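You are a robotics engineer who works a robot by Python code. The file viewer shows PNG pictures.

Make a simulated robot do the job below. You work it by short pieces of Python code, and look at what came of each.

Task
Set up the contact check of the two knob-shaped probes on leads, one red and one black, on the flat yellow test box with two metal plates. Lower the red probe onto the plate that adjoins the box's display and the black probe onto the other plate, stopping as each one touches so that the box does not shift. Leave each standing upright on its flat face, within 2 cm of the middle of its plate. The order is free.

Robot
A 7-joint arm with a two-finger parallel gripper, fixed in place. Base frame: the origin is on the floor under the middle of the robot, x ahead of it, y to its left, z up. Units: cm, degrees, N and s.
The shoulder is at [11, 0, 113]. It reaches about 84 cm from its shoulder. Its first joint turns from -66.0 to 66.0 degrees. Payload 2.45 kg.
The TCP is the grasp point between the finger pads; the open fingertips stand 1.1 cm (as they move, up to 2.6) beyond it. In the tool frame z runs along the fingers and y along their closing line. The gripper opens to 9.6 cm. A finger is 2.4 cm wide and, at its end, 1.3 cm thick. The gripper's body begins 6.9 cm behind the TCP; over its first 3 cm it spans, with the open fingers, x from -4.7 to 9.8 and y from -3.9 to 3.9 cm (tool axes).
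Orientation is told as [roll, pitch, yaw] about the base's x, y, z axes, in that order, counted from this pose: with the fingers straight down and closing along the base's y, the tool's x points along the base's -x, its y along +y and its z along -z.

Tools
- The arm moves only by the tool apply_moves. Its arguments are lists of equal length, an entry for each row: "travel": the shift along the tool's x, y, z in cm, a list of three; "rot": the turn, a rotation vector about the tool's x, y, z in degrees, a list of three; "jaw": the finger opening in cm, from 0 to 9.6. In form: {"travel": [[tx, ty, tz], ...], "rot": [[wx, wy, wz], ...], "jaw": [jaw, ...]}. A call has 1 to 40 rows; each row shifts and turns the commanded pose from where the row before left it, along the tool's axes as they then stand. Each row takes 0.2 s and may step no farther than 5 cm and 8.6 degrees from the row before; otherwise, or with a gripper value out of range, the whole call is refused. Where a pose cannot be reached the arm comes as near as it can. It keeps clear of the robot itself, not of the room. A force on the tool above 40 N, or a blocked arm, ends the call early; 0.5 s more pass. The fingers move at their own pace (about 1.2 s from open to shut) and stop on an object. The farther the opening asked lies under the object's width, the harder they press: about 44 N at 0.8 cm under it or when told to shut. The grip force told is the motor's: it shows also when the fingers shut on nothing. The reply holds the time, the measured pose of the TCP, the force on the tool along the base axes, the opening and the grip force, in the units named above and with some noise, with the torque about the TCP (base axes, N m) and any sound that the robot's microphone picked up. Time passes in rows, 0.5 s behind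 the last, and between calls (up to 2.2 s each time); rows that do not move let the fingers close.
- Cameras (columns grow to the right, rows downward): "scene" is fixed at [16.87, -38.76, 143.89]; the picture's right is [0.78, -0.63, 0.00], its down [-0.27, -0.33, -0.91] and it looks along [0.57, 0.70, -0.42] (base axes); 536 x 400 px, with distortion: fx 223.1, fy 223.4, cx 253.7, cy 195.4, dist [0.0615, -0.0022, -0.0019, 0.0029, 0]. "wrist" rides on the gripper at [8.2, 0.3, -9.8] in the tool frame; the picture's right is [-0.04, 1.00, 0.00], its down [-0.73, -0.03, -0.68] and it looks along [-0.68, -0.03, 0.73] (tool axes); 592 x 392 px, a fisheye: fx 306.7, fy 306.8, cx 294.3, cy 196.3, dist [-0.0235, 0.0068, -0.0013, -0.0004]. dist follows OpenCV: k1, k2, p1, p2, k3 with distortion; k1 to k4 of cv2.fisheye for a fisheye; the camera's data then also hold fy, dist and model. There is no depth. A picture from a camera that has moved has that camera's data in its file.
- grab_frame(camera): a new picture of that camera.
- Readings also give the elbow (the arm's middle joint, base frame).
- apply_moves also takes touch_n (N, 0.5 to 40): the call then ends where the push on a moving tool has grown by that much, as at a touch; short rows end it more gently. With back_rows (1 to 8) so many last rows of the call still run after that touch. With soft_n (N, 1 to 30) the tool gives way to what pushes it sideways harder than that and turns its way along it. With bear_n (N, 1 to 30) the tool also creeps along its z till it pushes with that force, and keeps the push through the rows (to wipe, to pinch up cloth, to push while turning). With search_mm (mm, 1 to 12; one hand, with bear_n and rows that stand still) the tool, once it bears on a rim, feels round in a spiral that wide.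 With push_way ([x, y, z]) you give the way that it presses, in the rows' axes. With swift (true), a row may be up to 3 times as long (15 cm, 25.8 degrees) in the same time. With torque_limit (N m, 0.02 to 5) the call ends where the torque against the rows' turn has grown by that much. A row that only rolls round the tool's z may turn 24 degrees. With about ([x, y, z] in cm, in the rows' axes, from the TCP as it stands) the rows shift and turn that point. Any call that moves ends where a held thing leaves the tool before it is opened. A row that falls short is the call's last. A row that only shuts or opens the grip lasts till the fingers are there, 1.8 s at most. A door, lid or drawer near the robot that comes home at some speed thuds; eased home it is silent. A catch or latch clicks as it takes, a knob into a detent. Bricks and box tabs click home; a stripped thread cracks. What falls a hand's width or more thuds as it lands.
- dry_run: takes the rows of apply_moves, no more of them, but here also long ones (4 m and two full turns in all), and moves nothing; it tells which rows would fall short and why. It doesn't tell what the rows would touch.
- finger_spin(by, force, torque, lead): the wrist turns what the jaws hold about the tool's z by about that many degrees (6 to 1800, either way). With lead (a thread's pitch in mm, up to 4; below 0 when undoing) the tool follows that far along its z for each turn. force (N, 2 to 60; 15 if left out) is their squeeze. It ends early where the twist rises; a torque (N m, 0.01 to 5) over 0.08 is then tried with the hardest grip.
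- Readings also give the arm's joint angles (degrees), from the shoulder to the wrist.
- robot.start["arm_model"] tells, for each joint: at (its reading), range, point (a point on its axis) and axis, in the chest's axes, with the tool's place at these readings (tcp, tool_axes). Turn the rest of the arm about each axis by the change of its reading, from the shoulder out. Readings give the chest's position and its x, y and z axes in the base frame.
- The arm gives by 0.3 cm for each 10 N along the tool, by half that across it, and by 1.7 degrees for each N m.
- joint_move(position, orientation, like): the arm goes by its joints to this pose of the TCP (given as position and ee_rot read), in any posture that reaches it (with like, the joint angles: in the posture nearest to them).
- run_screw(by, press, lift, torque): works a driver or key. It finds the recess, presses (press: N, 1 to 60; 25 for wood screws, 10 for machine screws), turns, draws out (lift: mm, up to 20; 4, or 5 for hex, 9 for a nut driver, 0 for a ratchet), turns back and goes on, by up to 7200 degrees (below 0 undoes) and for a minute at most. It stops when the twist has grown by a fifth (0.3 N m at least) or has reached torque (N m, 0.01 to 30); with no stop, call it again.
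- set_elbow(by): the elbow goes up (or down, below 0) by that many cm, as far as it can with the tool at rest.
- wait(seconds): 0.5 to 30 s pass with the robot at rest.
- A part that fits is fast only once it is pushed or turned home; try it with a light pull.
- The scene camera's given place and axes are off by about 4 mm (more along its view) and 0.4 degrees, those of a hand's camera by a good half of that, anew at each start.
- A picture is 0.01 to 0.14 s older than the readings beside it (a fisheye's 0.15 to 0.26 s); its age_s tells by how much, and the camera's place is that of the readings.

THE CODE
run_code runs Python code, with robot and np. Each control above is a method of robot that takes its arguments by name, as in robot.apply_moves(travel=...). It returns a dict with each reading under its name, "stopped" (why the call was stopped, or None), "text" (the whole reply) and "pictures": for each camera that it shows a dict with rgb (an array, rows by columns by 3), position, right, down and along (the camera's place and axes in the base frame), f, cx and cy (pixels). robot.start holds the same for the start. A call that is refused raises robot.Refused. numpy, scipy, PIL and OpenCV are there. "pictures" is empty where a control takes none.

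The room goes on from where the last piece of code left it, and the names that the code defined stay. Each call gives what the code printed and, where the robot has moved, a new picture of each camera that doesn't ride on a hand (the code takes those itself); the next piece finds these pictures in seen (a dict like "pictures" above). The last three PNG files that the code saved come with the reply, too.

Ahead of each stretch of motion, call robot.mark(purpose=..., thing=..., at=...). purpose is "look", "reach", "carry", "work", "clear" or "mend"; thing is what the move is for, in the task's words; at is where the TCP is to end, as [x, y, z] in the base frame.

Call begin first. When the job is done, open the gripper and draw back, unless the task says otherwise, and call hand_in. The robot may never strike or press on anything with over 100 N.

Request:
begin()

```text
The code runs in /workdir/runs/start0.
clock: 0.0
position: [25.46, 32.19, 119.74]
ee_rot: [0.0, 0.0, 0.1]
ft_force: [-0.3, 0.2, -0.5]
ft_torque: [0.01, 0.02, 0.0]
grip_width: 9.61
finger_force: 0.1
joint angles: [-49.7, 5.2, 17.4, 97.0, -1.6, 78.0, 67.3]
elbow: [13.91, 4.89, 145.05]
chest position: [11.02, 0.04, 112.96]
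chest axes: [[1.0, 0.0, 0.0], [0.0, 1.0, 0.0], [0.0, 0.0, 1.0]]
at 0 s; pictures: scene
```

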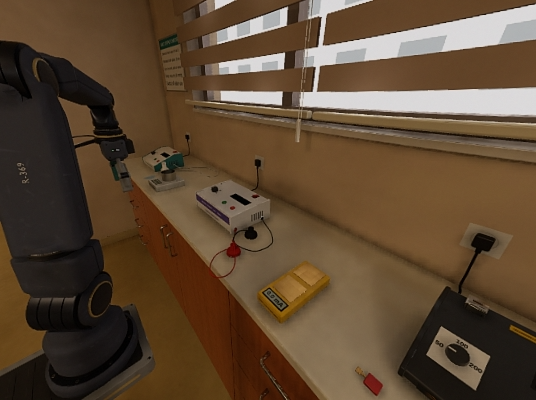

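```python
import numpy as np, cv2
from PIL import Image
print(robot.start.keys())
print(robot.start['arm_model'])
s=robot.grab_frame(camera='scene'); w=robot.grab_frame(camera='wrist')
S=s['pictures']['scene']; W=w['pictures']['wrist']
print({k:v for k,v in S.items() if k!='rgb'}); print({k:v for k,v in W.items() if k!='rgb'})
def up(rgb,box,k,name):
    im=Image.fromarray(np.asarray(rgb).astype(np.uint8)).crop(box)
    im=im.resize((im.width*k,im.height*k),Image.BICUBIC); im.save(name)
up(S['rgb'],(180,160,350,340),6,'a.png')
up(W['rgb'],(0,0,592,392),2,'b.png')
up(S['rgb'],(0,0,536,400),2,'c.png')
```

```text
dict_keys(['stopped', 'text', 'clock', 'position', 'ee_rot', 'ft_force', 'ft_torque', 'grip_width', 'finger_force', 'joint angles', 'elbow', 'chest position', 'chest axes', 'pictures', 'arm_model'])
{'at': [-49.67, 5.19, 17.37, 97.01, -1.59, 78.05, 67.3], 'range': [[-64.0, 64.0], [-84.0, 118.0], [-147.0, 147.0], [2.0, 147.0], [-164.0, 164.0], [-115.0, 115.0], [-172.0, 172.0]], 'point': [[0.0, 0.0, -11.6], [0.0, 0.0, 0.0], [0.57, 0.67, 9.63], [2.96, 4.77, 31.87], [6.85, 13.87, 32.61], [14.49, 32.13, 28.42], [14.49, 32.13, 21.92]], 'axis': [[0.0, 0.0, -1.0], [-0.7623, 0.6472, 0.0], [0.0586, 0.069, 0.9959], [-0.92, 0.3911, 0.027], [0.3776, 0.9025, -0.2073], [-0.9225, 0.3859, -0.0001], [0.0, -0.0002, -1.0]], 'slides': [False, False, False, False, False, False, False], 'tcp': [14.5, 32.13, 6.76], 'tool_axes': [[-1.0, 0.0, 0.0], [0.0, 1.0, -0.0002], [0.0, -0.0002, -1.0]]}
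{'position': array([ 16.87, -38.76, 143.89]), 'right': array([ 0.7771, -0.6294,  0.    ]), 'down': array([-0.2669, -0.3296, -0.9056]), 'along': array([ 0.57  ,  0.7037, -0.4241]), 'f': 223.1, 'cx': 253.7, 'cy': 195.4, 'fy': 223.4, 'dist': array([ 0.0615, -0.0022, -0.0019,  0.0029,  0.    ]), 'model': 'radial', 'age_s': 0.03}
{'position': array([ 17.27,  32.43, 129.56]), 'right': array([ 0.0381,  0.9993, -0.0011]), 'down': array([ 0.7329, -0.0272,  0.6797]), 'along': array([ 0.6792, -0.0267, -0.7335]), 'f': 306.7, 'cx': 294.3, 'cy': 196.3, 'fy': 306.8, 'dist': array([-0.0235,  0.0068, -0.0013, -0.0004]), 'model': 'fisheye', 'age_s': 0.222}
at 0 s; pictures: a.png, b.png, c.png
```

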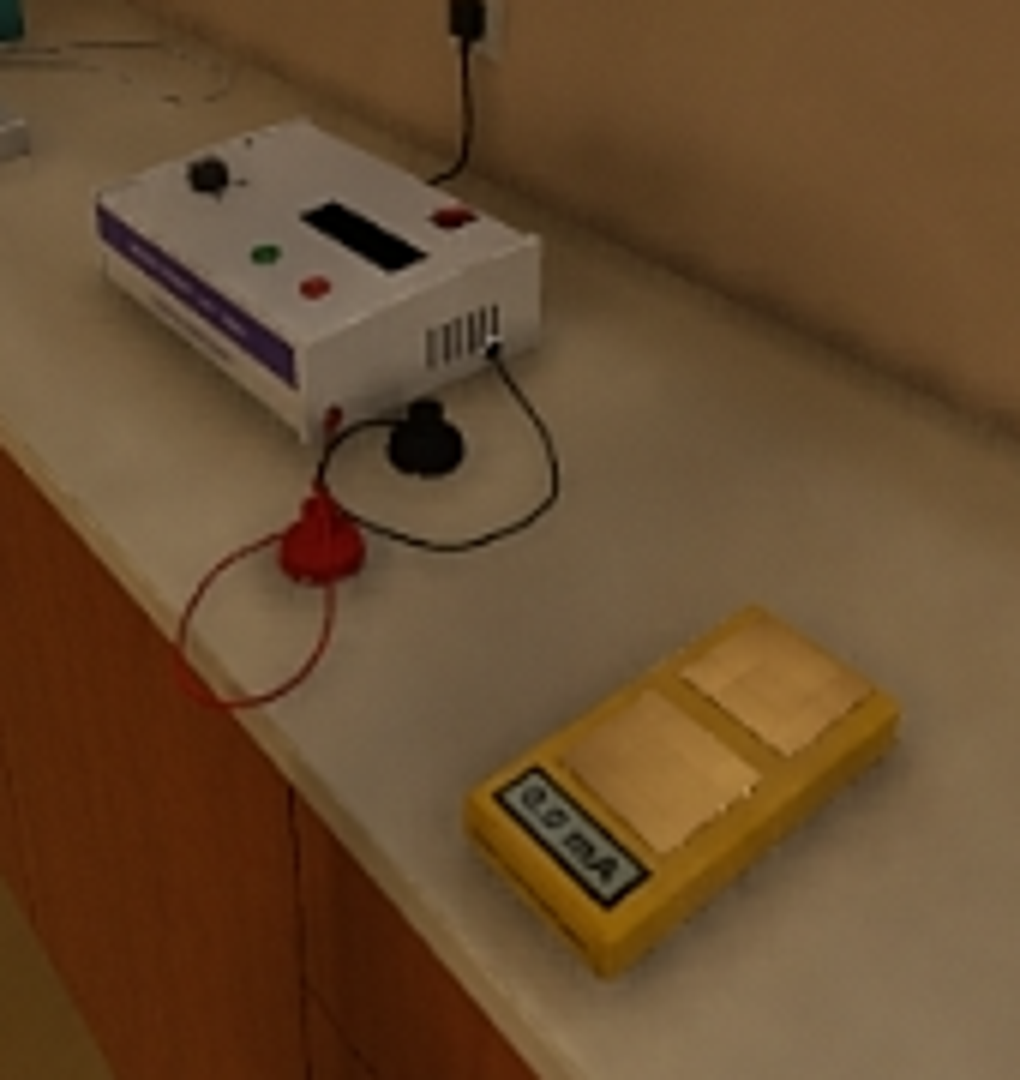

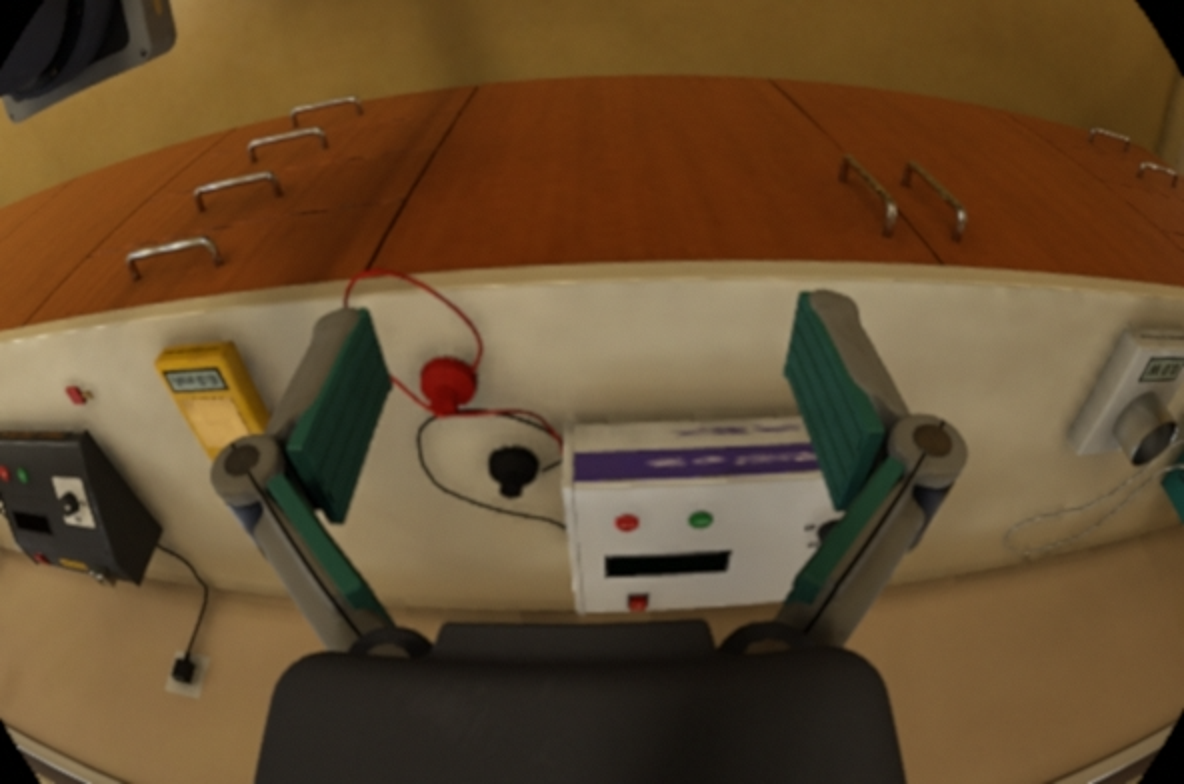

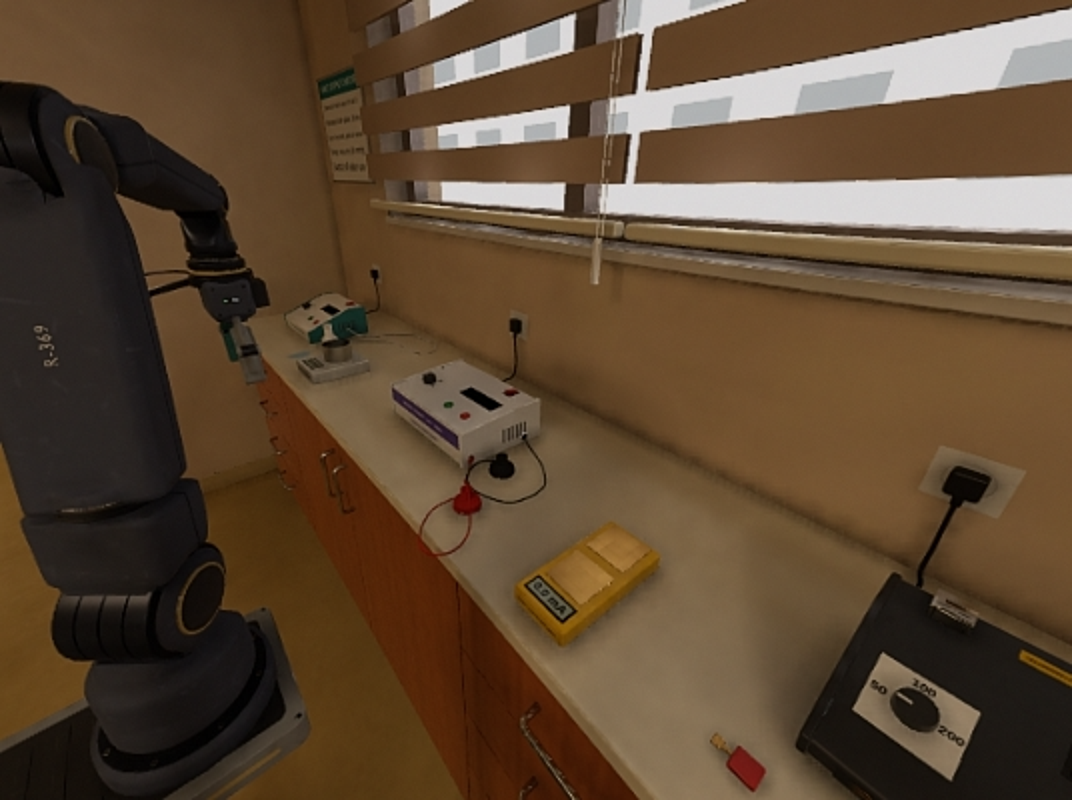

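```python
def ray(P,u,v):
    K=np.array([[P['f'],0,P['cx']],[0,P.get('fy',P['f']),P['cy']],[0,0,1.]])
    pt=np.array([[[u,v]]],float)
    if P['model']=='fisheye': n=cv2.fisheye.undistortPoints(pt,K,np.array(P['dist'],float).reshape(4,1))[0,0]
    else: n=cv2.undistortPoints(pt,K,np.array(P['dist'],float))[0,0]
    d=n[0]*np.array(P['right'])+n[1]*np.array(P['down'])+np.array(P['along'])
    return np.array(P['position'],float),d/np.linalg.norm(d)
def proj(P,X):
    X=np.atleast_2d(np.array(X,float))-np.array(P['position'])
    c=np.stack([X@P['right'],X@P['down'],X@P['along']],1)
    K=np.array([[P['f'],0,P['cx']],[0,P.get('fy',P['f']),P['cy']],[0,0,1.]])
    if P['model']=='fisheye': p,_=cv2.fisheye.projectPoints(c.reshape(-1,1,3),np.zeros(3),np.zeros(3),K,np.array(P['dist'],float).reshape(4,1))
    else: p,_=cv2.projectPoints(c,np.zeros(3),np.zeros(3),K,np.array(P['dist'],float))
    return p.reshape(-1,2)
def tri(*rs):
    A=np.zeros((3,3));b=np.zeros(3)
    for o,d in rs:
        M=np.eye(3)-np.outer(d,d);A+=M;b+=M@o
    X=np.linalg.solve(A,b)
    return X,[float(np.linalg.norm(np.cross(X-o,d))) for o,d in rs]
def onz(P,u,v,z):
    o,d=ray(P,u,v);return o+d*(z-o[2])/d[2]
def avg(cam,n=6):
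    fs=[robot.grab_frame(camera=cam)['pictures'][cam] for _ in range(n)]
    P=dict(fs[-1]);P['rgb']=np.mean([np.asarray(f['rgb'],float) for f in fs],0);return P
def upg(P,box,k,name,gam=0.7,step=10,pts=None):
    from PIL import ImageDraw
    a=(255*(np.asarray(P['rgb'],float)/255)**gam).clip(0,255).astype(np.uint8)
    im=Image.fromarray(a).crop(box);im=im.resize((im.width*k,im.height*k),Image.BICUBIC)
    d=ImageDraw.Draw(im)
    for u in range(-(-box[0]//step)*step,box[2],step):
        x=(u-box[0]+.5)*k;d.line([x,0,x,8],fill='cyan');d.text((x+2,8),str(u),fill='cyan')
    for v in range(-(-box[1]//step)*step,box[3],step):
        y=(v-box[1]+.5)*k;d.line([0,y,8,y],fill='cyan');d.text((10,y-5),str(v),fill='cyan')
    if pts is not None:
        for u,v in pts:
            x=(u-box[0]+.5)*k;y=(v-box[1]+.5)*k;d.ellipse([x-1.5,y-1.5,x+1.5,y+1.5],fill='lime')
    im.save(name)
S0=avg('scene');W0=avg('wrist')
upg(S0,(200,205,290,285),12,'a.png')
upg(W0,(165,125,295,275),7,'b.png')
upg(W0,(65,160,145,240),12,'c.png')
```

```text
at 0 s; pictures: a.png, b.png, c.png
```

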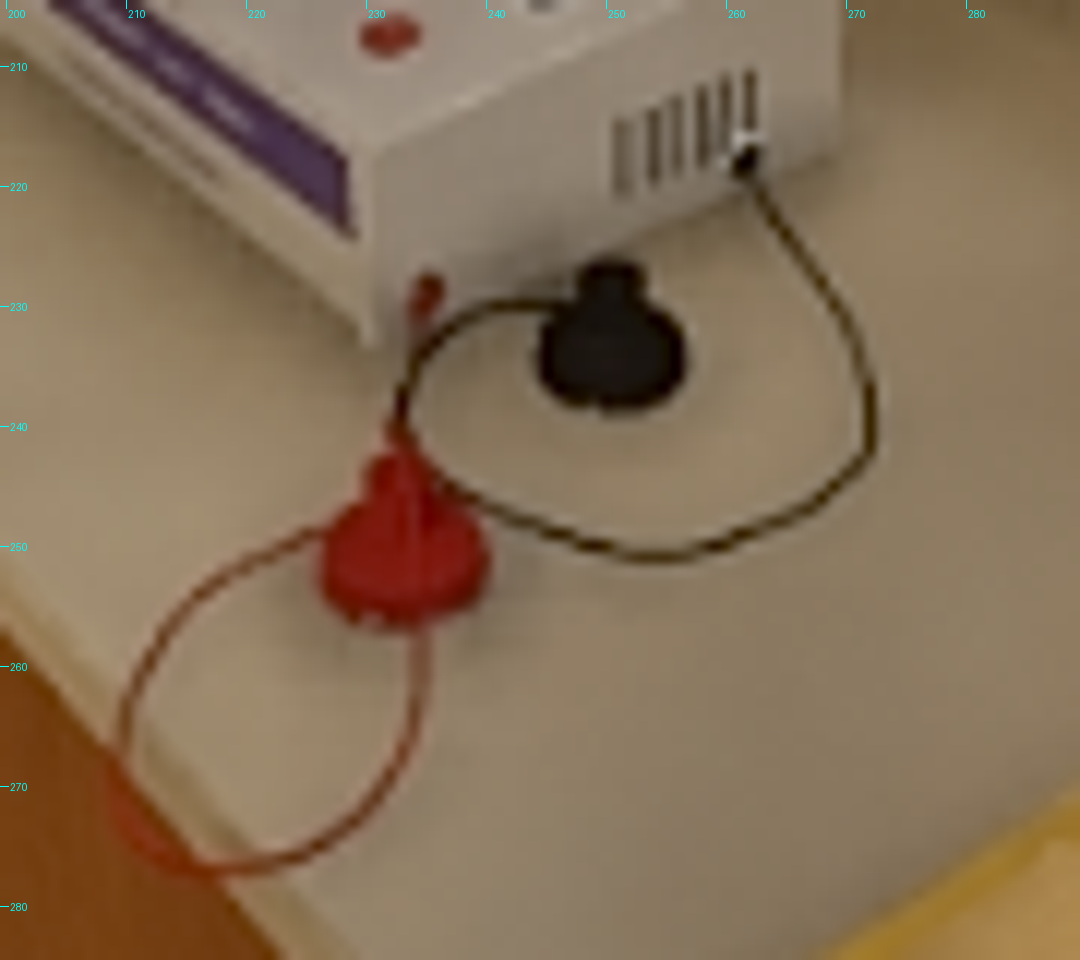

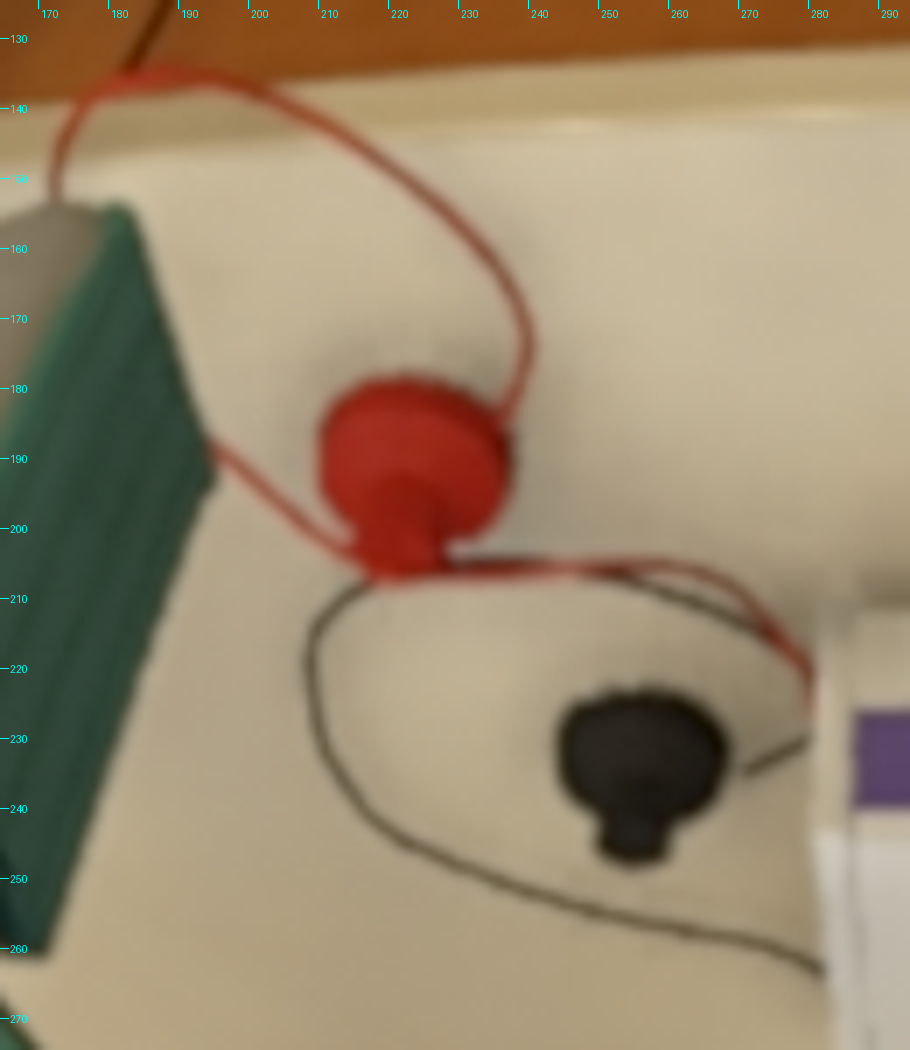

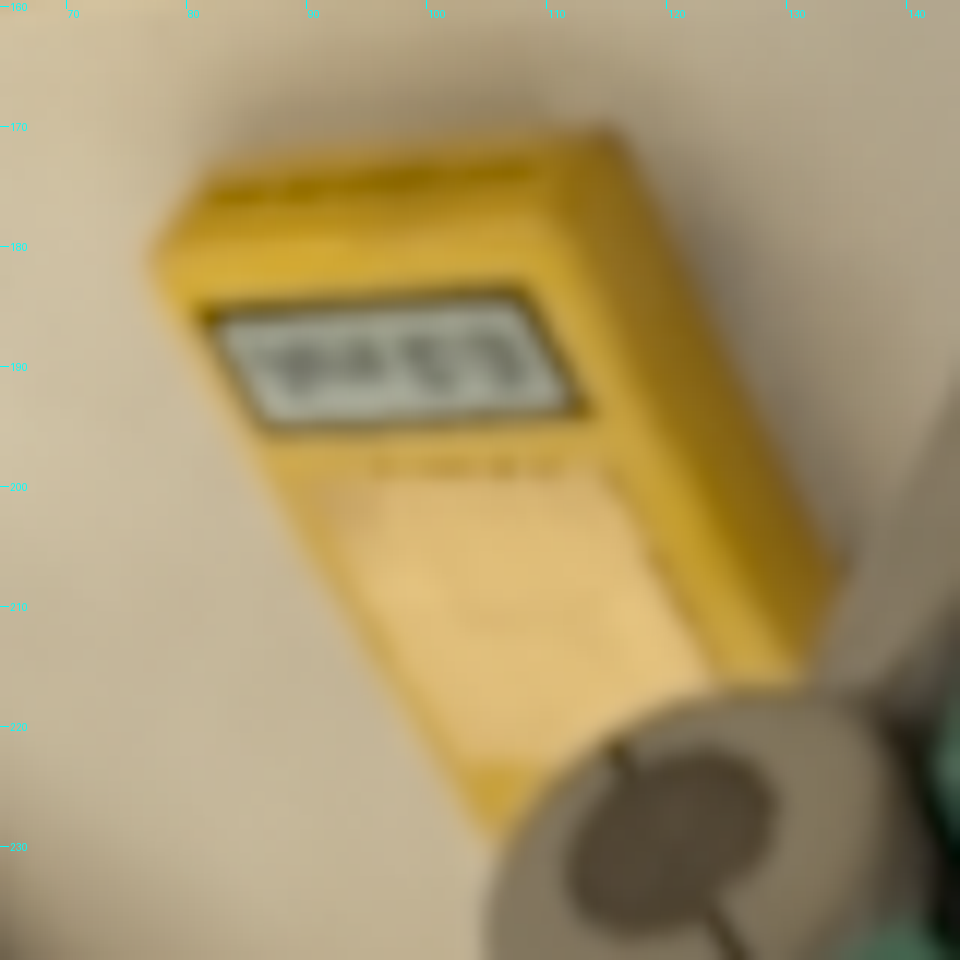

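```python
upg(S0,(250,250,340,330),12,'a.png')
for n,a,b in [('red top',(232.8,243.5),(221.5,203.5)),('red disc',(233,251),(223.5,190)),('blk top',(250.3,227.5),(255,245)),('blk disc',(250.5,233.5),(256,232.5)),('btn',(232,207.3),(313,261)),('green',(223.7,202),(350.3,259.5)),('corner',(230.3,233.5),(281,212))]:
    print(n,tri(ray(S0,*a),ray(W0,*b)))
```

```text
red top (array([53.10992404, 18.47679796, 92.51557743]), [0.22983683150784948, 0.2298368315078067])
red disc (array([52.91415047, 18.31159481, 89.25414559]), [0.250565024510109, 0.2505650245100842])
blk top (array([64.81522723, 22.83006874, 92.42813738]), [0.2397783434745113, 0.2397783434745008])
blk disc (array([64.78805485, 22.79415995, 89.34944023]), [0.36668754576136586, 0.36668754576136425])
btn (array([63.52593967, 34.09749476, 97.54590477]), [0.3265374088284758, 0.3265374088284924])
green (array([63.60331169, 40.98499598, 97.44263439]), [0.2937537388679113, 0.2937537388679031])
corner (array([58.4693851 , 28.3288338 , 89.43304565]), [0.08808421488825488, 0.08808421488825605])
at 0 s; pictures: a.png
```

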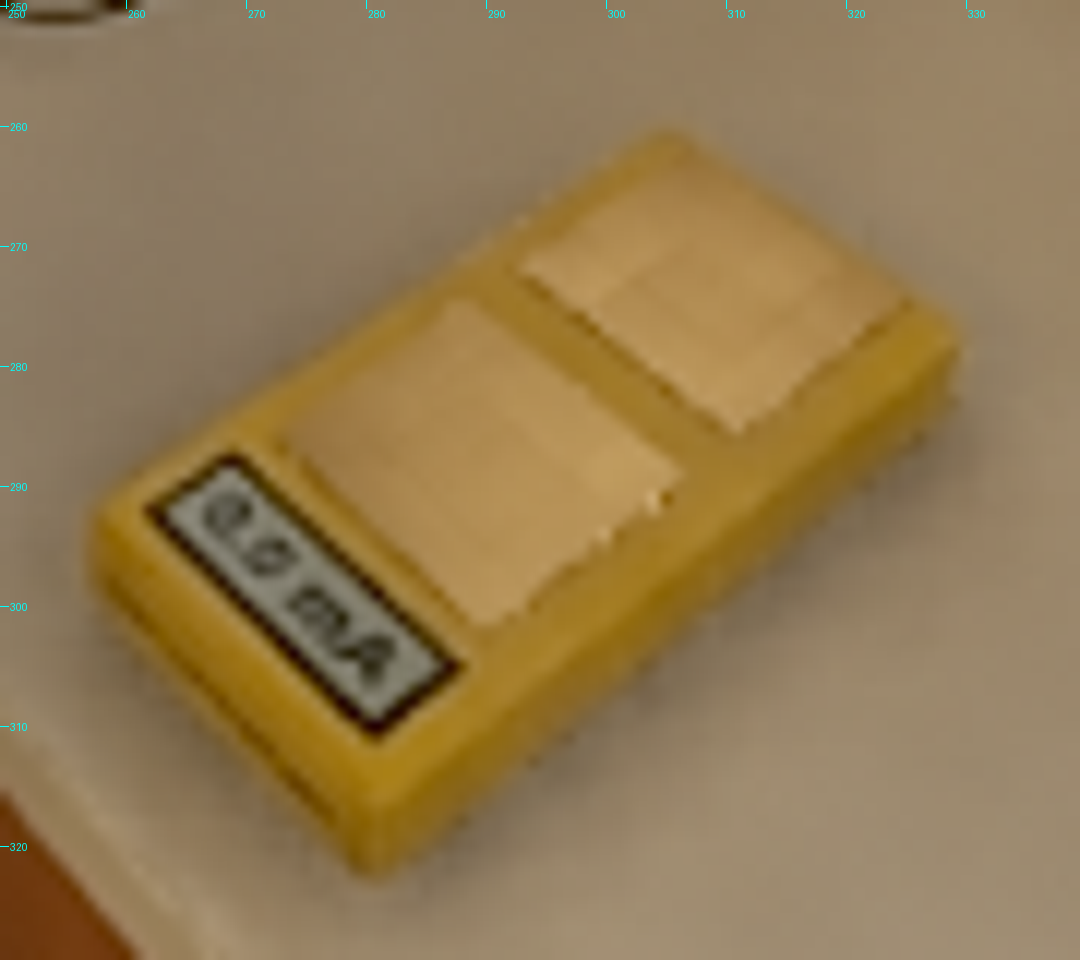

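```python
for n,a,b in [('d near-left',(261.3,292),(108.5,183)),('d far-left',(268.8,286.8),(114,194.3)),('d near-right',(280.8,311.7),(80.5,185.3)),('d far-right',(288.6,305),(86.3,196)),('plate nl',(272.5,285.5),(114.8,198.5)),('bottom nl',(257.5,299),(116,170)),('bottom nr',(280.7,323),(82,173.5))]:
    print(n,tri(ray(S0,*a),ray(W0,*b)))
for z in (91,91.5,92):
  p1=np.array([onz(S0,*p,z) for p in [(272.5,285.5),(288,274),(306.8,289),(290,302)]])
  p2=np.array([onz(S0,*p,z) for p in [(292.5,271.7),(306.5,261.5),(325.3,274),(311,286)]])
  print(z,p1.round(1).tolist(),p1.mean(0),p2.round(1).tolist(),p2.mean(0))
print('sockets',)
for p in [(235,229),(261.5,218)]:
    o,d=ray(S0,*p);print(o+d*(28.3-o[1])/d[1])
for p in [(230.5,217),(269.5,199.5),(195.8,193),(230.5,180)]: print(onz(S0,*p,97.3))
for p in [(281,243),(288,305),(390,301)]: print(onz(W0,*p,97.3))
```

```text
d near-left (array([47.99307528, -3.73060938, 91.33896537]), [0.023189029636756855, 0.02318902963676931])
d far-left (array([50.87028336, -3.75616351, 91.38335424]), [0.05069321544673304, 0.05069321544674826])
d near-right (array([ 48.06848652, -11.50093718,  91.25580085]), [0.07320507736852878, 0.07320507736853725])
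d far-right (array([ 50.99593334, -11.48469722,  91.34349555]), [9.338127801601115e-05, 9.338127803762512e-05])
plate nl (array([52.00631197, -4.11130769, 91.39332947]), [0.0830852067278398, 0.08308520672785379])
bottom nl (array([47.20972544, -2.98730301, 88.46892356]), [0.02300933085605165, 0.023009330856063527])
bottom nr (array([ 47.27137649, -12.36327015,  88.5182089 ]), [0.010652246725316257, 0.010652246725314793])
91 [[52.4, -3.8, 91.0], [59.4, -3.5, 91.0], [59.3, -11.0, 91.0], [52.2, -10.9, 91.0]] [55.82644095 -7.30406965 91.        ] [[61.2, -3.8, 91.0], [68.5, -3.5, 91.0], [68.6, -10.8, 91.0], [61.2, -11.0, 91.0]] [64.8918329  -7.28165019 91.        ]
91.5 [[52.0, -4.1, 91.5], [59.0, -3.9, 91.5], [58.9, -11.2, 91.5], [51.9, -11.2, 91.5]] [55.45816301 -7.6014409  91.5       ] [[60.8, -4.1, 91.5], [68.0, -3.9, 91.5], [68.1, -11.1, 91.5], [60.8, -11.3, 91.5]] [64.43785452 -7.57923338 91.5       ]
92 [[51.7, -4.5, 92.0], [58.6, -4.2, 92.0], [58.5, -11.5, 92.0], [51.5, -11.4, 92.0]] [55.08988506 -7.89881214 92.        ] [[60.4, -4.4, 92.0], [67.5, -4.2, 92.0], [67.6, -11.3, 92.0], [60.4, -11.5, 92.0]] [63.98387615 -7.87681657 92.        ]
sockets
[60.95465417 28.3        90.74294964]
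[75.83624884 28.3        90.55530536]
[59.06075695 28.37430111 97.3       ]
[82.42182908 30.28346201 97.3       ]
[58.62927436 59.0506295  97.3       ]
[82.24424611 63.22447649 97.3       ]
[57.78888921 28.60408058 97.3       ]
[80.98139348 28.52194075 97.3       ]
[81.6766853  52.57225146 97.3       ]
at 0 s; pictures: none, as the robot has not moved
```

```python
def dens(c,n=20):
    c=np.array(c,float);return np.concatenate([np.linspace(c[i],c[i+1],n,endpoint=False) for i in range(len(c)-1)])
def match(PA,ca,PB,cb):
    rb=[ray(PB,*p) for p in dens(cb)]
    for p in ca:
        ra=ray(PA,*p);res=[tri(ra,r) for r in rb];e=np.array([r[1][0] for r in res])
        idx=[i for i in range(len(e)) if (i==0 or e[i]<=e[i-1]) and (i==len(e)-1 or e[i]<=e[i+1]) and e[i]<0.5]
        print(p,[(res[i][0].round(1).tolist(),round(e[i],2),i//20) for i in idx])
sr=[(235,229),(233.5,234),(232.5,240),(233.5,245),(234,250),(234.5,258),(234,265),(231,271),(225,276),(217,277),(211,274),(209.5,268),(211,261),(216,254),(222,250.5),(227,248.5)]
wr=[(280,226),(279,219),(273,212),(266,206.5),(258,205),(248,205.5),(240,206),(230,206.5),(220,207),(212,202),(203,194.5),(195,188),(172,153),(175,141),(188,135),(205,139),(225,152),(237,165),(240,175),(236,185)]
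match(W0,wr,S0,sr)
sb=[(261.5,218),(265,224),(270,231),(272,238),(271.5,243),(266,247.5),(259,250),(253,251),(245,249),(238,246),(233,242),(233,238),(235,233.5),(240,230),(246,230)]
wb=[(282,263),(270,258.5),(250,255),(230,248),(218,242),(211,231),(209,219),(212,212),(217,208.5),(230,204.5),(245,205),(255,207.5),(265,211),(274,215),(280,230),(271,235)]
print();match(W0,wb,S0,sb)
```

```text
(280, 226) [([60.7, 28.0, 90.8], np.float64(0.01), 0)]
(279, 219) [([60.0, 27.8, 89.6], np.float64(0.01), 0)]
(273, 212) [([58.9, 26.7, 88.9], np.float64(0.01), 1)]
(266, 206.5) [([57.7, 25.5, 88.5], np.float64(0.01), 1)]
(258, 205) [([56.9, 24.1, 88.9], np.float64(0.01), 2)]
(248, 205.5) [([55.8, 22.5, 90.1], np.float64(0.01), 2)]
(240, 206) [([55.1, 21.2, 90.9], np.float64(0.01), 2)]
(230, 206.5) [([54.2, 19.7, 91.9], np.float64(0.0), 2)]
(220, 207) [([53.3, 18.2, 92.9], np.float64(0.01), 2)]
(212, 202) [([52.5, 16.8, 92.4], np.float64(0.0), 3)]
(203, 194.5) [([51.6, 15.2, 91.4], np.float64(0.01), 4), ([49.3, 16.3, 93.8], np.float64(0.09), 14)]
(195, 188) [([50.6, 13.7, 90.7], np.float64(0.01), 4), ([47.3, 15.6, 94.5], np.float64(0.01), 14)]
(172, 153) [([44.3, 10.5, 88.7], np.float64(0.01), 8), ([41.0, 13.1, 93.6], np.float64(0.02), 11)]
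(175, 141) [([41.5, 12.1, 89.4], np.float64(0.0), 9), ([40.7, 12.8, 90.8], np.float64(0.01), 10)]
(188, 135) [([41.3, 14.2, 88.4], np.float64(0.14), 10)]
(205, 139) [([44.7, 15.4, 84.3], np.float64(0.02), 8), ([42.4, 16.8, 88.1], np.float64(0.0), 10)]
(225, 152) [([50.0, 17.6, 80.9], np.float64(0.02), 7), ([44.9, 19.9, 88.6], np.float64(0.03), 12)]
(237, 165) [([53.5, 19.5, 80.7], np.float64(0.02), 6), ([47.5, 21.6, 88.7], np.float64(0.01), 12)]
(240, 175) [([54.6, 20.1, 82.5], np.float64(0.02), 5), ([49.7, 21.8, 88.8], np.float64(0.02), 13)]
(236, 185) [([54.5, 19.8, 85.7], np.float64(0.01), 4), ([51.2, 20.9, 89.6], np.float64(0.01), 14)]

(282, 263) [([76.6, 27.2, 88.4], np.float64(0.02), 0)]
(270, 258.5) [([76.0, 24.4, 87.5], np.float64(0.01), 1)]
(250, 255) [([73.8, 20.0, 87.9], np.float64(0.03), 2)]
(230, 248) [([70.8, 15.9, 88.2], np.float64(0.01), 3), ([60.0, 19.1, 96.0], np.float64(0.48), 13)]
(218, 242) [([68.4, 13.7, 88.5], np.float64(0.0), 4), ([57.5, 17.7, 97.2], np.float64(0.01), 13)]
(211, 231) [([64.6, 13.0, 88.5], np.float64(0.01), 5), ([54.1, 17.3, 97.7], np.float64(0.02), 12)]
(209, 219) [([60.5, 13.6, 88.9], np.float64(0.01), 6), ([52.6, 17.1, 96.3], np.float64(0.01), 11)]
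(212, 212) [([57.6, 15.1, 89.8], np.float64(0.0), 7), ([52.6, 17.3, 94.7], np.float64(0.01), 10)]
(217, 208.5) [([55.5, 16.8, 91.0], np.float64(0.0), 8), ([54.1, 17.4, 92.4], np.float64(0.0), 9)]
(230, 204.5) [([55.9, 19.1, 89.8], np.float64(0.12), 9)]
(245, 205) [([60.1, 20.7, 85.5], np.float64(0.0), 8), ([56.0, 21.9, 89.7], np.float64(0.0), 9)]
(255, 207.5) [([65.0, 21.8, 81.3], np.float64(0.01), 7), ([56.7, 23.6, 89.7], np.float64(0.0), 10)]
(265, 211) [([69.1, 23.4, 78.5], np.float64(0.02), 6), ([58.0, 25.3, 89.4], np.float64(0.02), 11)]
(274, 215) [([73.1, 25.1, 76.0], np.float64(0.02), 5), ([59.5, 26.9, 89.0], np.float64(0.01), 11)]
(280, 230) [([80.0, 26.1, 75.1], np.float64(0.04), 4), ([63.5, 27.8, 89.5], np.float64(0.0), 13)]
(271, 235) [([78.6, 23.9, 78.0], np.float64(0.0), 3), ([64.2, 25.9, 90.1], np.float64(0.0), 13)]
at 0 s; pictures: none, as the robot has not moved
```

```python
from scipy.spatial.transform import Rotation as Ro, Slerp
from scipy.interpolate import PchipInterpolator
R0=np.diag([-1.,1,-1])
def Rof(e): return Ro.from_euler('xyz',e,degrees=True).as_matrix()@R0
last=robot.start; jaw_now=9.6
def plan(wps,yaw,jaw,v=3.0,n=None,ease=True):
    p0=np.array(last['position'],float);Ra=Rof(last['ee_rot']);Rb=Ra if yaw is None else Rof([0,0,yaw] if np.isscalar(yaw) else yaw)
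    pts=np.vstack([p0,np.atleast_2d(np.array(wps,float))]);s=np.r_[0,np.cumsum(np.linalg.norm(np.diff(pts,axis=0),axis=1))];L=s[-1]
    f=PchipInterpolator(s/L,pts);ang=np.degrees(Ro.from_matrix(Ra.T@Rb).magnitude())
    if n is None: n=int(max(2,np.ceil((1.5 if ease else 1)*max(L/v,ang/7))))
    t=np.arange(1,n+1)/n
    if ease: t=3*t**2-2*t**3
    sl=Slerp([0,1],Ro.from_matrix([Ra,Rb]));T=[];Q=[];J=[];p=p0;R=Ra
    for k in t:
        pn=f(k);Rn=sl(min(k,1)).as_matrix()
        T.append((R.T@(pn-p)).tolist());Q.append(Ro.from_matrix(R.T@Rn).as_rotvec(degrees=True).tolist());J.append(float(np.clip(jaw_now+(jaw-jaw_now)*k,0,9.6)));p=pn;R=Rn
    return dict(travel=T,rot=Q,jaw=J)
def go(wps,yaw,jaw,v=3.0,n=None,ease=True,**kw):
    global last,jaw_now
    rows=plan(wps,yaw,jaw,v,n,ease);last=robot.apply_moves(**rows,**kw);jaw_now=jaw;print(last['text']);return last
tgt=[47,21.5,105]
d=robot.dry_run(**plan([tgt],35,9.6,4));print(d['text'])
```

```text
every row is in reach
at 0 s; pictures: scene
```

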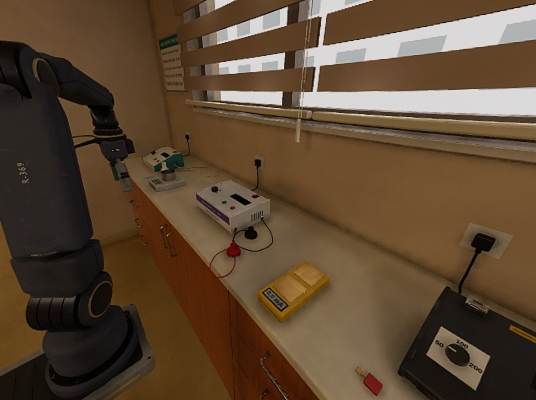

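```python
robot.mark(purpose='reach',thing='red probe',at=tgt)
go([tgt],35,8.5,4)
W1=avg('wrist');S1=avg('scene')
upg(W1,(0,0,592,392),2,'a.png',step=50)
print(proj(W1,[[53,18.4,90],[64.8,22.8,90]]))
upg(W1,(140,40,350,250),5,'b.png',step=20)
```

```text
clock: 2.7
position: [47.05, 21.41, 104.82]
ee_rot: [0.1, 0.0, 34.9]
ft_force: [-0.7, 0.3, 0.0]
ft_torque: [-0.02, 0.01, -0.01]
grip_width: 8.67
finger_force: 0.1
joint angles: [-24.0, 24.4, 8.6, 100.5, -4.3, 55.4, -0.5]
elbow: [25.27, 6.65, 141.1]
joints allow a turn about the tool's z of: [190.0, -220.0]
chest position: [11.02, 0.04, 112.96]
chest axes: [[1.0, 0.0, 0.0], [0.0, 1.0, 0.0], [0.0, 0.0, 1.0]]
[[230.07574423 103.80446233]
 [221.47056852 202.63825189]]
at 3 s; pictures: scene, a.png, b.png
```

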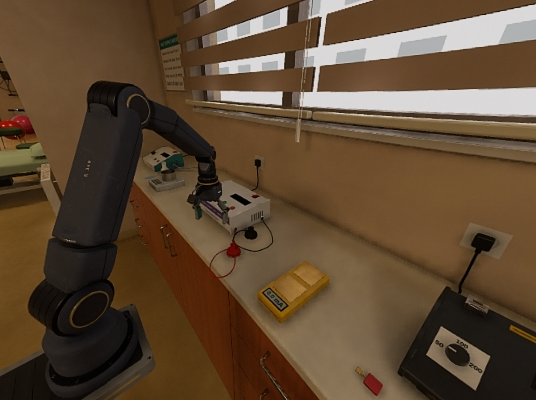

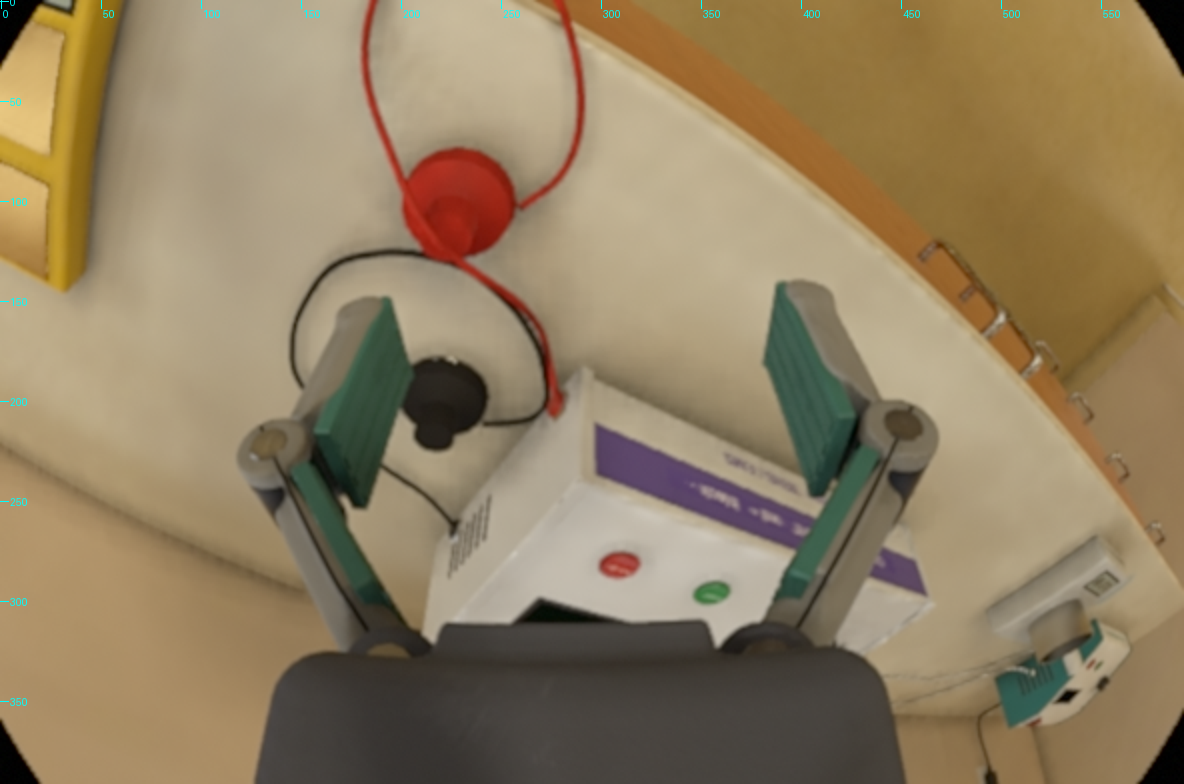

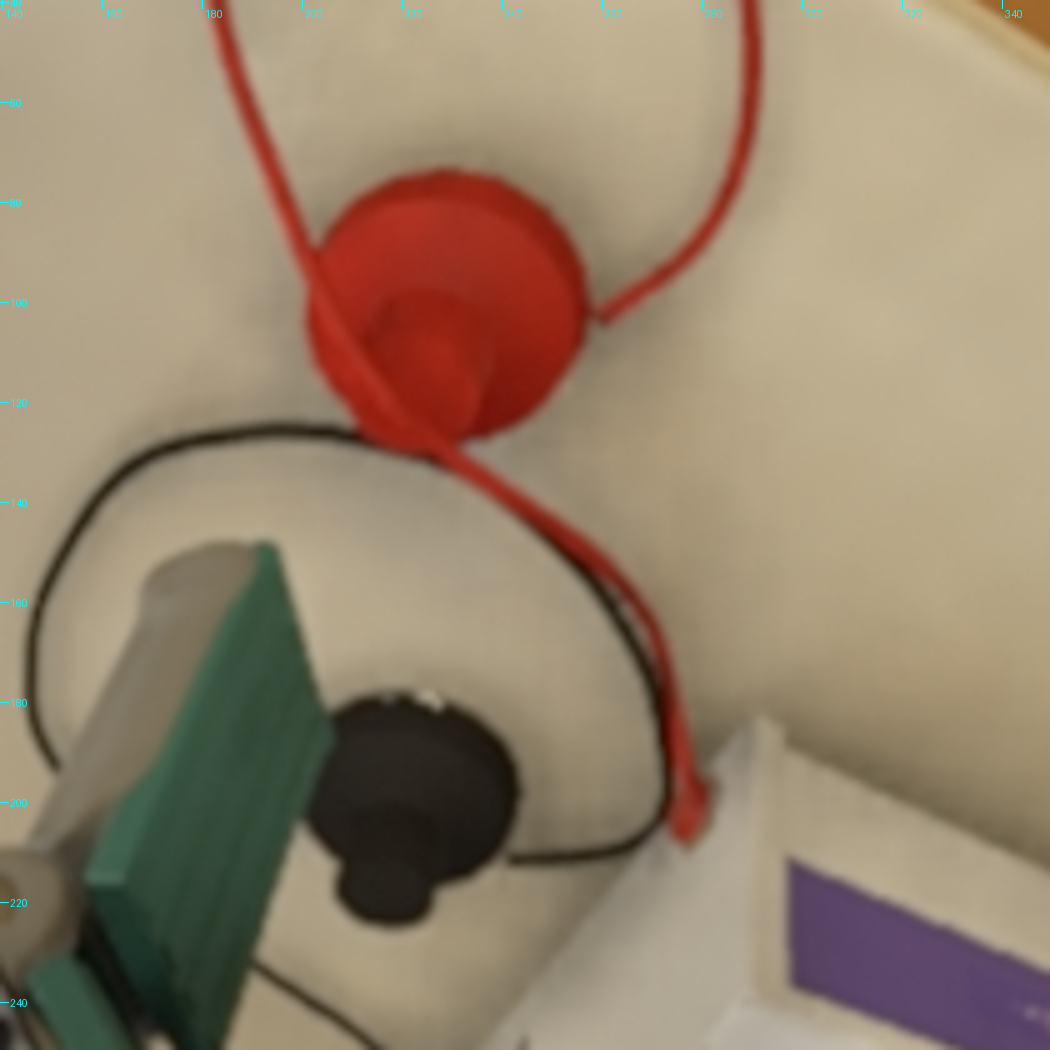

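```python
print('blk top',tri(ray(S0,250.3,227.5),ray(W0,255,245),ray(W1,216.5,217.8)), tri(ray(W0,255,245),ray(W1,216.5,217.8)))
print('red top',tri(ray(S0,232.8,243.5),ray(W0,221.5,203.5),ray(W1,223,120)), tri(ray(W0,221.5,203.5),ray(W1,223,120)))
print('btn',tri(ray(S0,232,207.3),ray(W0,313,261),ray(W1,309.5,282)),tri(ray(W0,313,261),ray(W1,309.5,282)))
w1r=[(184,40),(188,57),(194,73),(201,90),(207,104),(214,116),(221,124),(230,131),(243,140),(256,149),(266,158),(272,170),(276,190)]
match(W1,w1r,S0,sr[:8])
def circ(c,r,z,n=36):
    a=np.linspace(0,2*np.pi,n,endpoint=False);return np.c_[c[0]+r*np.cos(a),c[1]+r*np.sin(a),np.full(n,z)]
cr=(52.95,18.3);cb=(64.7,22.7)
pts=np.vstack([np.vstack([circ(c,2.5,88.2),circ(c,2.5,89.4),circ(c,1.05,92.7,18)]) for c in (cr,cb)])
upg(W1,(180,60,280,235),6,'a.png',gam=0.5,pts=proj(W1,pts))
upg(W0,(200,170,280,255),11,'b.png',gam=0.5,pts=proj(W0,pts))
upg(W1,(190,170,255,235),14,'c.png',gam=0.35)
```

```text
blk top (array([64.81020439, 22.75852662, 92.44231752]), [0.24652707963282716, 0.24817488881359454, 0.107426880525492]) (array([65.17897745, 22.72707588, 91.97837778]), [0.11109257773999198, 0.1110925777400032])
red top (array([53.18196484, 18.44341599, 92.53422198]), [0.17664600428809243, 0.29294459339418744, 0.14378594048797116]) (array([53.56130635, 18.33930362, 91.90357838]), [0.16055759265647235, 0.16055759265648403])
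btn (array([63.56604073, 34.04092722, 97.46527428]), [0.3889665476448705, 0.2799183268840151, 0.16777780305273512]) (array([63.73676651, 34.06453004, 97.11914809]), [0.0943517241198699, 0.09435172411985646])
(184, 40) [([49.4, 12.1, 90.1], np.float64(0.01), 5)]
(188, 57) [([50.3, 13.2, 90.9], np.float64(0.0), 5)]
(194, 73) [([51.0, 14.4, 91.6], np.float64(0.0), 4)]
(201, 90) [([51.8, 15.6, 92.4], np.float64(0.0), 3)]
(207, 104) [([52.3, 16.6, 93.0], np.float64(0.0), 3)]
(214, 116) [([52.8, 17.5, 93.5], np.float64(0.01), 2)]
(221, 124) [([53.3, 18.4, 93.3], np.float64(0.01), 2)]
(230, 131) [([53.9, 19.4, 92.8], np.float64(0.01), 2)]
(243, 140) [([54.8, 20.9, 91.7], np.float64(0.01), 2)]
(256, 149) [([55.9, 22.7, 90.4], np.float64(0.01), 2)]
(266, 158) [([56.9, 24.3, 89.5], np.float64(0.02), 1)]
(272, 170) [([58.1, 25.7, 89.3], np.float64(0.02), 1)]
(276, 190) [([59.5, 27.0, 90.3], np.float64(0.0), 0)]
at 3 s; pictures: a.png, b.png, c.png
```

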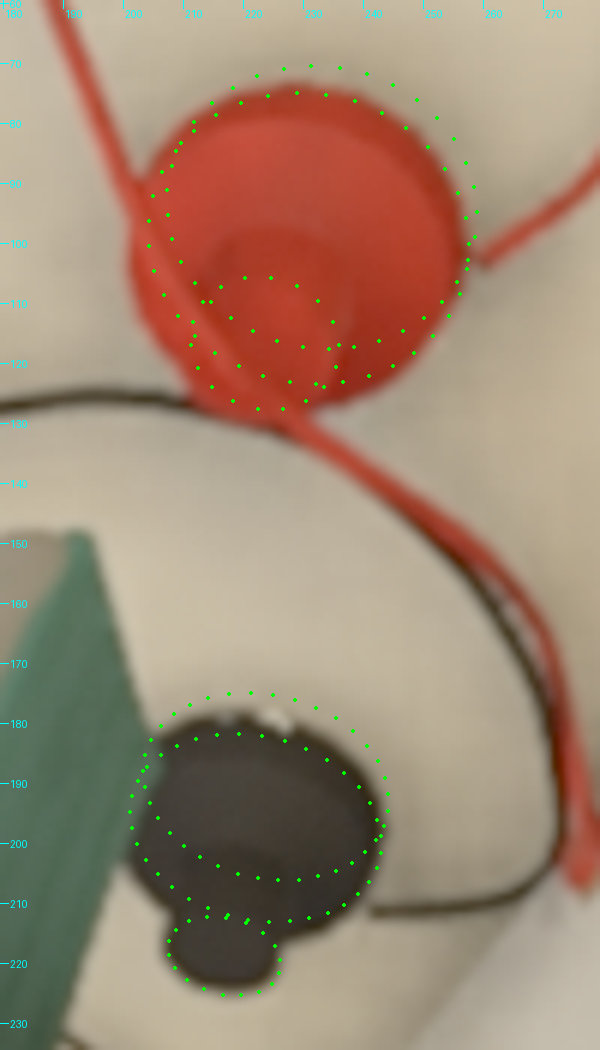

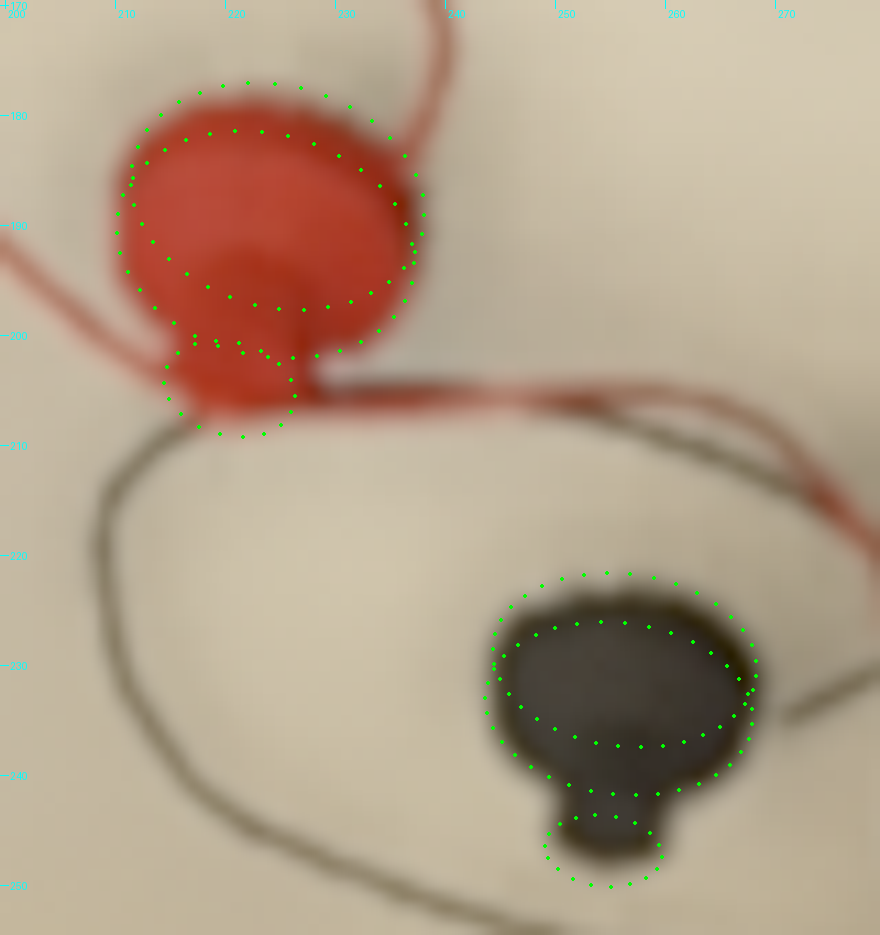

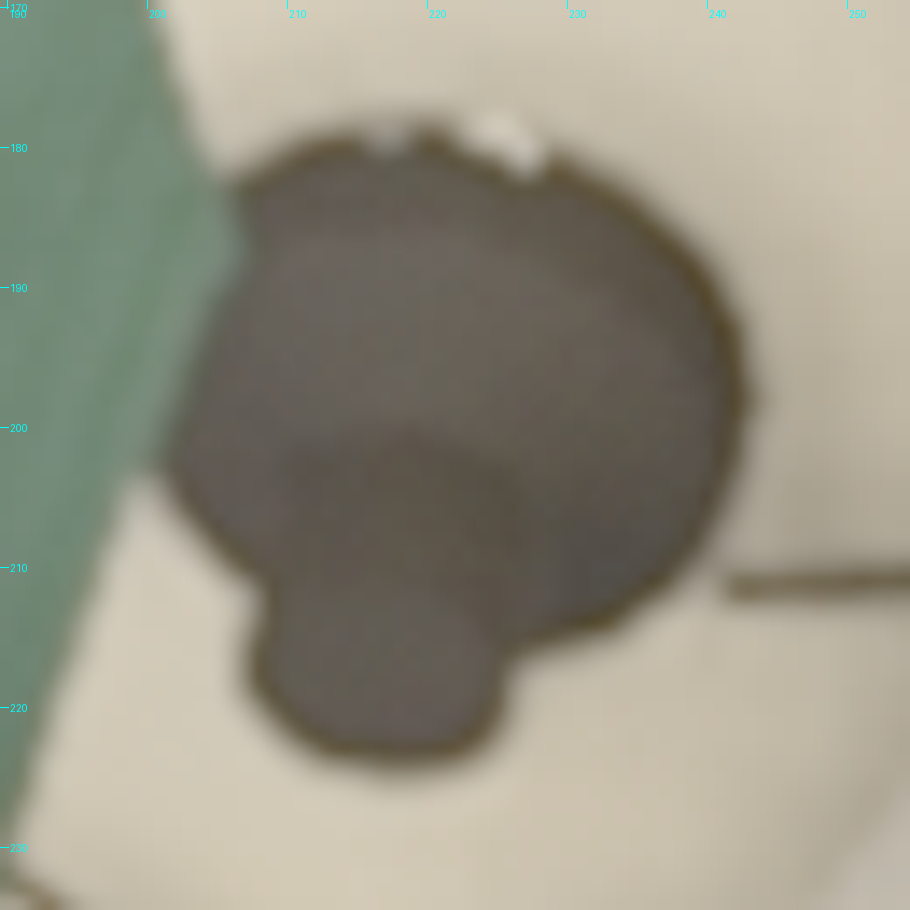

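```python
L1=last
def totool(L,o,d):
    R=Rof(L['ee_rot']);return R.T@(o-np.array(L['position'])),R.T@d
print(robot.grab_frame(camera='wrist')['text'])
for L,P,wd,ps in [(robot.start,W0,9.6,[(181.5,154),(195.5,192),(171,261),(401,146.5),(392.5,185)]),(L1,W1,8.5,[(193.5,148.5),(206.5,187),(182,252),(389,141.5),(382,180)])]:
    for p in ps:
        o,d=totool(L,*ray(P,*p));y=np.sign(p[0]-294)*wd/2
        print(wd,p,(o+d*(y-o[1])/d[1]).round(2))
def zat(P,p,c,r,near=True):
    o,d=ray(P,*p);q=o[:2]-np.array(c);a=d[:2]@d[:2];b=2*q@d[:2];cc=q@q-r*r;D=max(b*b-4*a*cc,0)
    t=(-b+(-1 if near else 1)*D**.5)/(2*a);return round((o+d*t)[2],2)
for c in [(64.8,22.7),(65.0,22.72),(65.2,22.75)]:
    print(c,zat(W1,(218.5,177.5),c,2.5),zat(W1,(217.5,185.5),c,2.5),zat(W1,(218,200.3),c,1.08),zat(W1,(216.5,211.5),c,1.05),zat(W1,(217.5,224.5),c,1.05,False))
upg(W1,(190,65,270,140),12,'c.png',gam=0.8)
```

```text
taken
9.6 (181.5, 154) [ 1.38 -4.8   0.37]
9.6 (195.5, 192) [-0.96 -4.8   0.56]
9.6 (171, 261) [-0.75 -4.8  -3.58]
9.6 (401, 146.5) [0.68 4.8  1.41]
9.6 (392.5, 185) [-1.69  4.8   1.48]
8.5 (193.5, 148.5) [ 1.46 -4.25  0.62]
8.5 (206.5, 187) [-0.93 -4.25  0.83]
8.5 (182, 252) [-0.48 -4.25 -3.41]
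8.5 (389, 141.5) [1.16 4.25 1.1 ]
8.5 (382, 180) [-1.11  4.25  1.16]
(64.8, 22.7) 88.55 89.94 90.8 92.49 92.49
(65.0, 22.72) 88.33 89.73 90.61 92.31 92.33
(65.2, 22.75) 88.11 89.51 90.41 92.13 92.16
at 3 s; pictures: c.png
```

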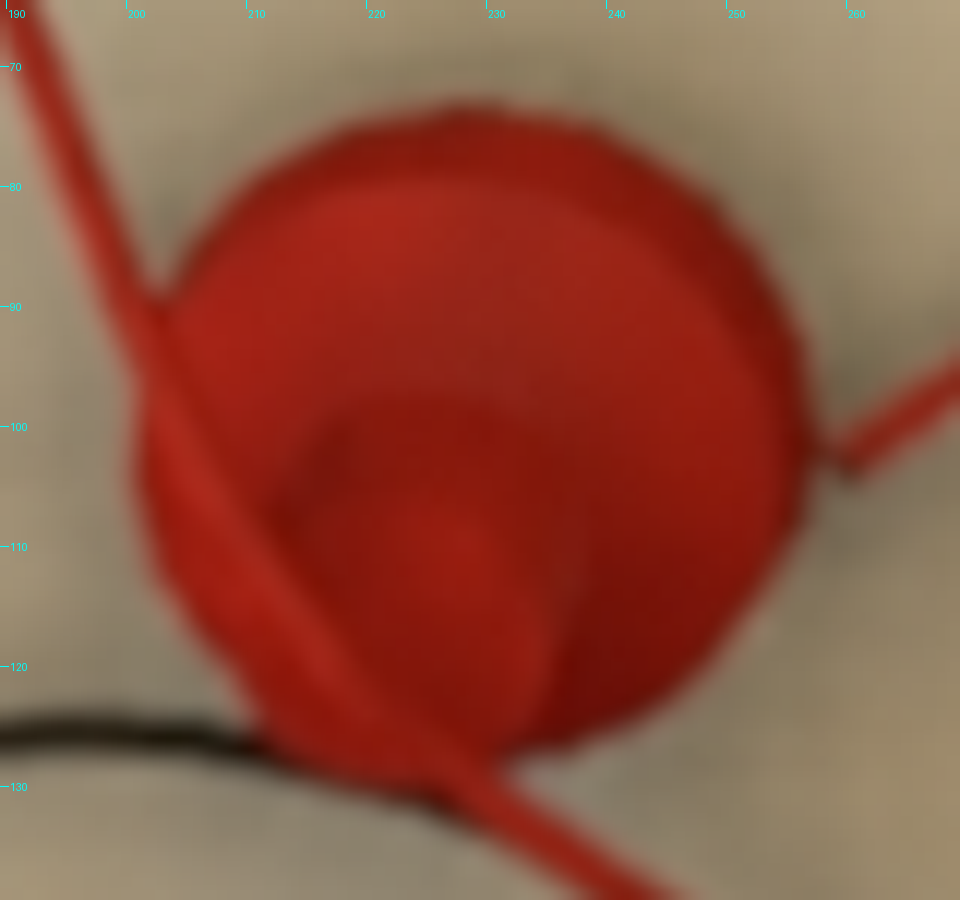

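```python
tgt=[53.25,18.3,97.3]
robot.mark(purpose='reach',thing='red probe',at=tgt)
go([[51.5,19.2,100.5],tgt],59,4.4,3)
L2=last;W2=avg('wrist');S2=avg('scene')
upg(W2,(0,0,592,392),2,'a.png',step=50)
cr=(53.25,18.3)
pts=np.vstack([circ(cr,2.5,88.2),circ(cr,2.5,89.6),circ(cr,1.05,92.25,18)])
upg(W2,(205,30,385,210),6,'b.png',step=10,gam=0.8,pts=proj(W2,pts))
upg(S2,(190,190,280,270),12,'c.png')
```

```text
clock: 4.3
position: [53.18, 18.22, 97.32]
ee_rot: [0.2, 0.2, 58.9]
ft_force: [-0.3, 0.6, 0.3]
ft_torque: [0.01, 0.02, 0.0]
grip_width: 4.38
finger_force: 0.0
joint angles: [-15.0, 38.3, 11.9, 94.0, -9.7, 49.0, -28.1]
elbow: [31.91, 6.08, 136.45]
joints allow a turn about the tool's z of: [240.0, -180.0]
chest position: [11.02, 0.04, 112.96]
chest axes: [[1.0, 0.0, 0.0], [0.0, 1.0, 0.0], [0.0, 0.0, 1.0]]
at 4 s; pictures: scene, a.png, b.png, c.png
```

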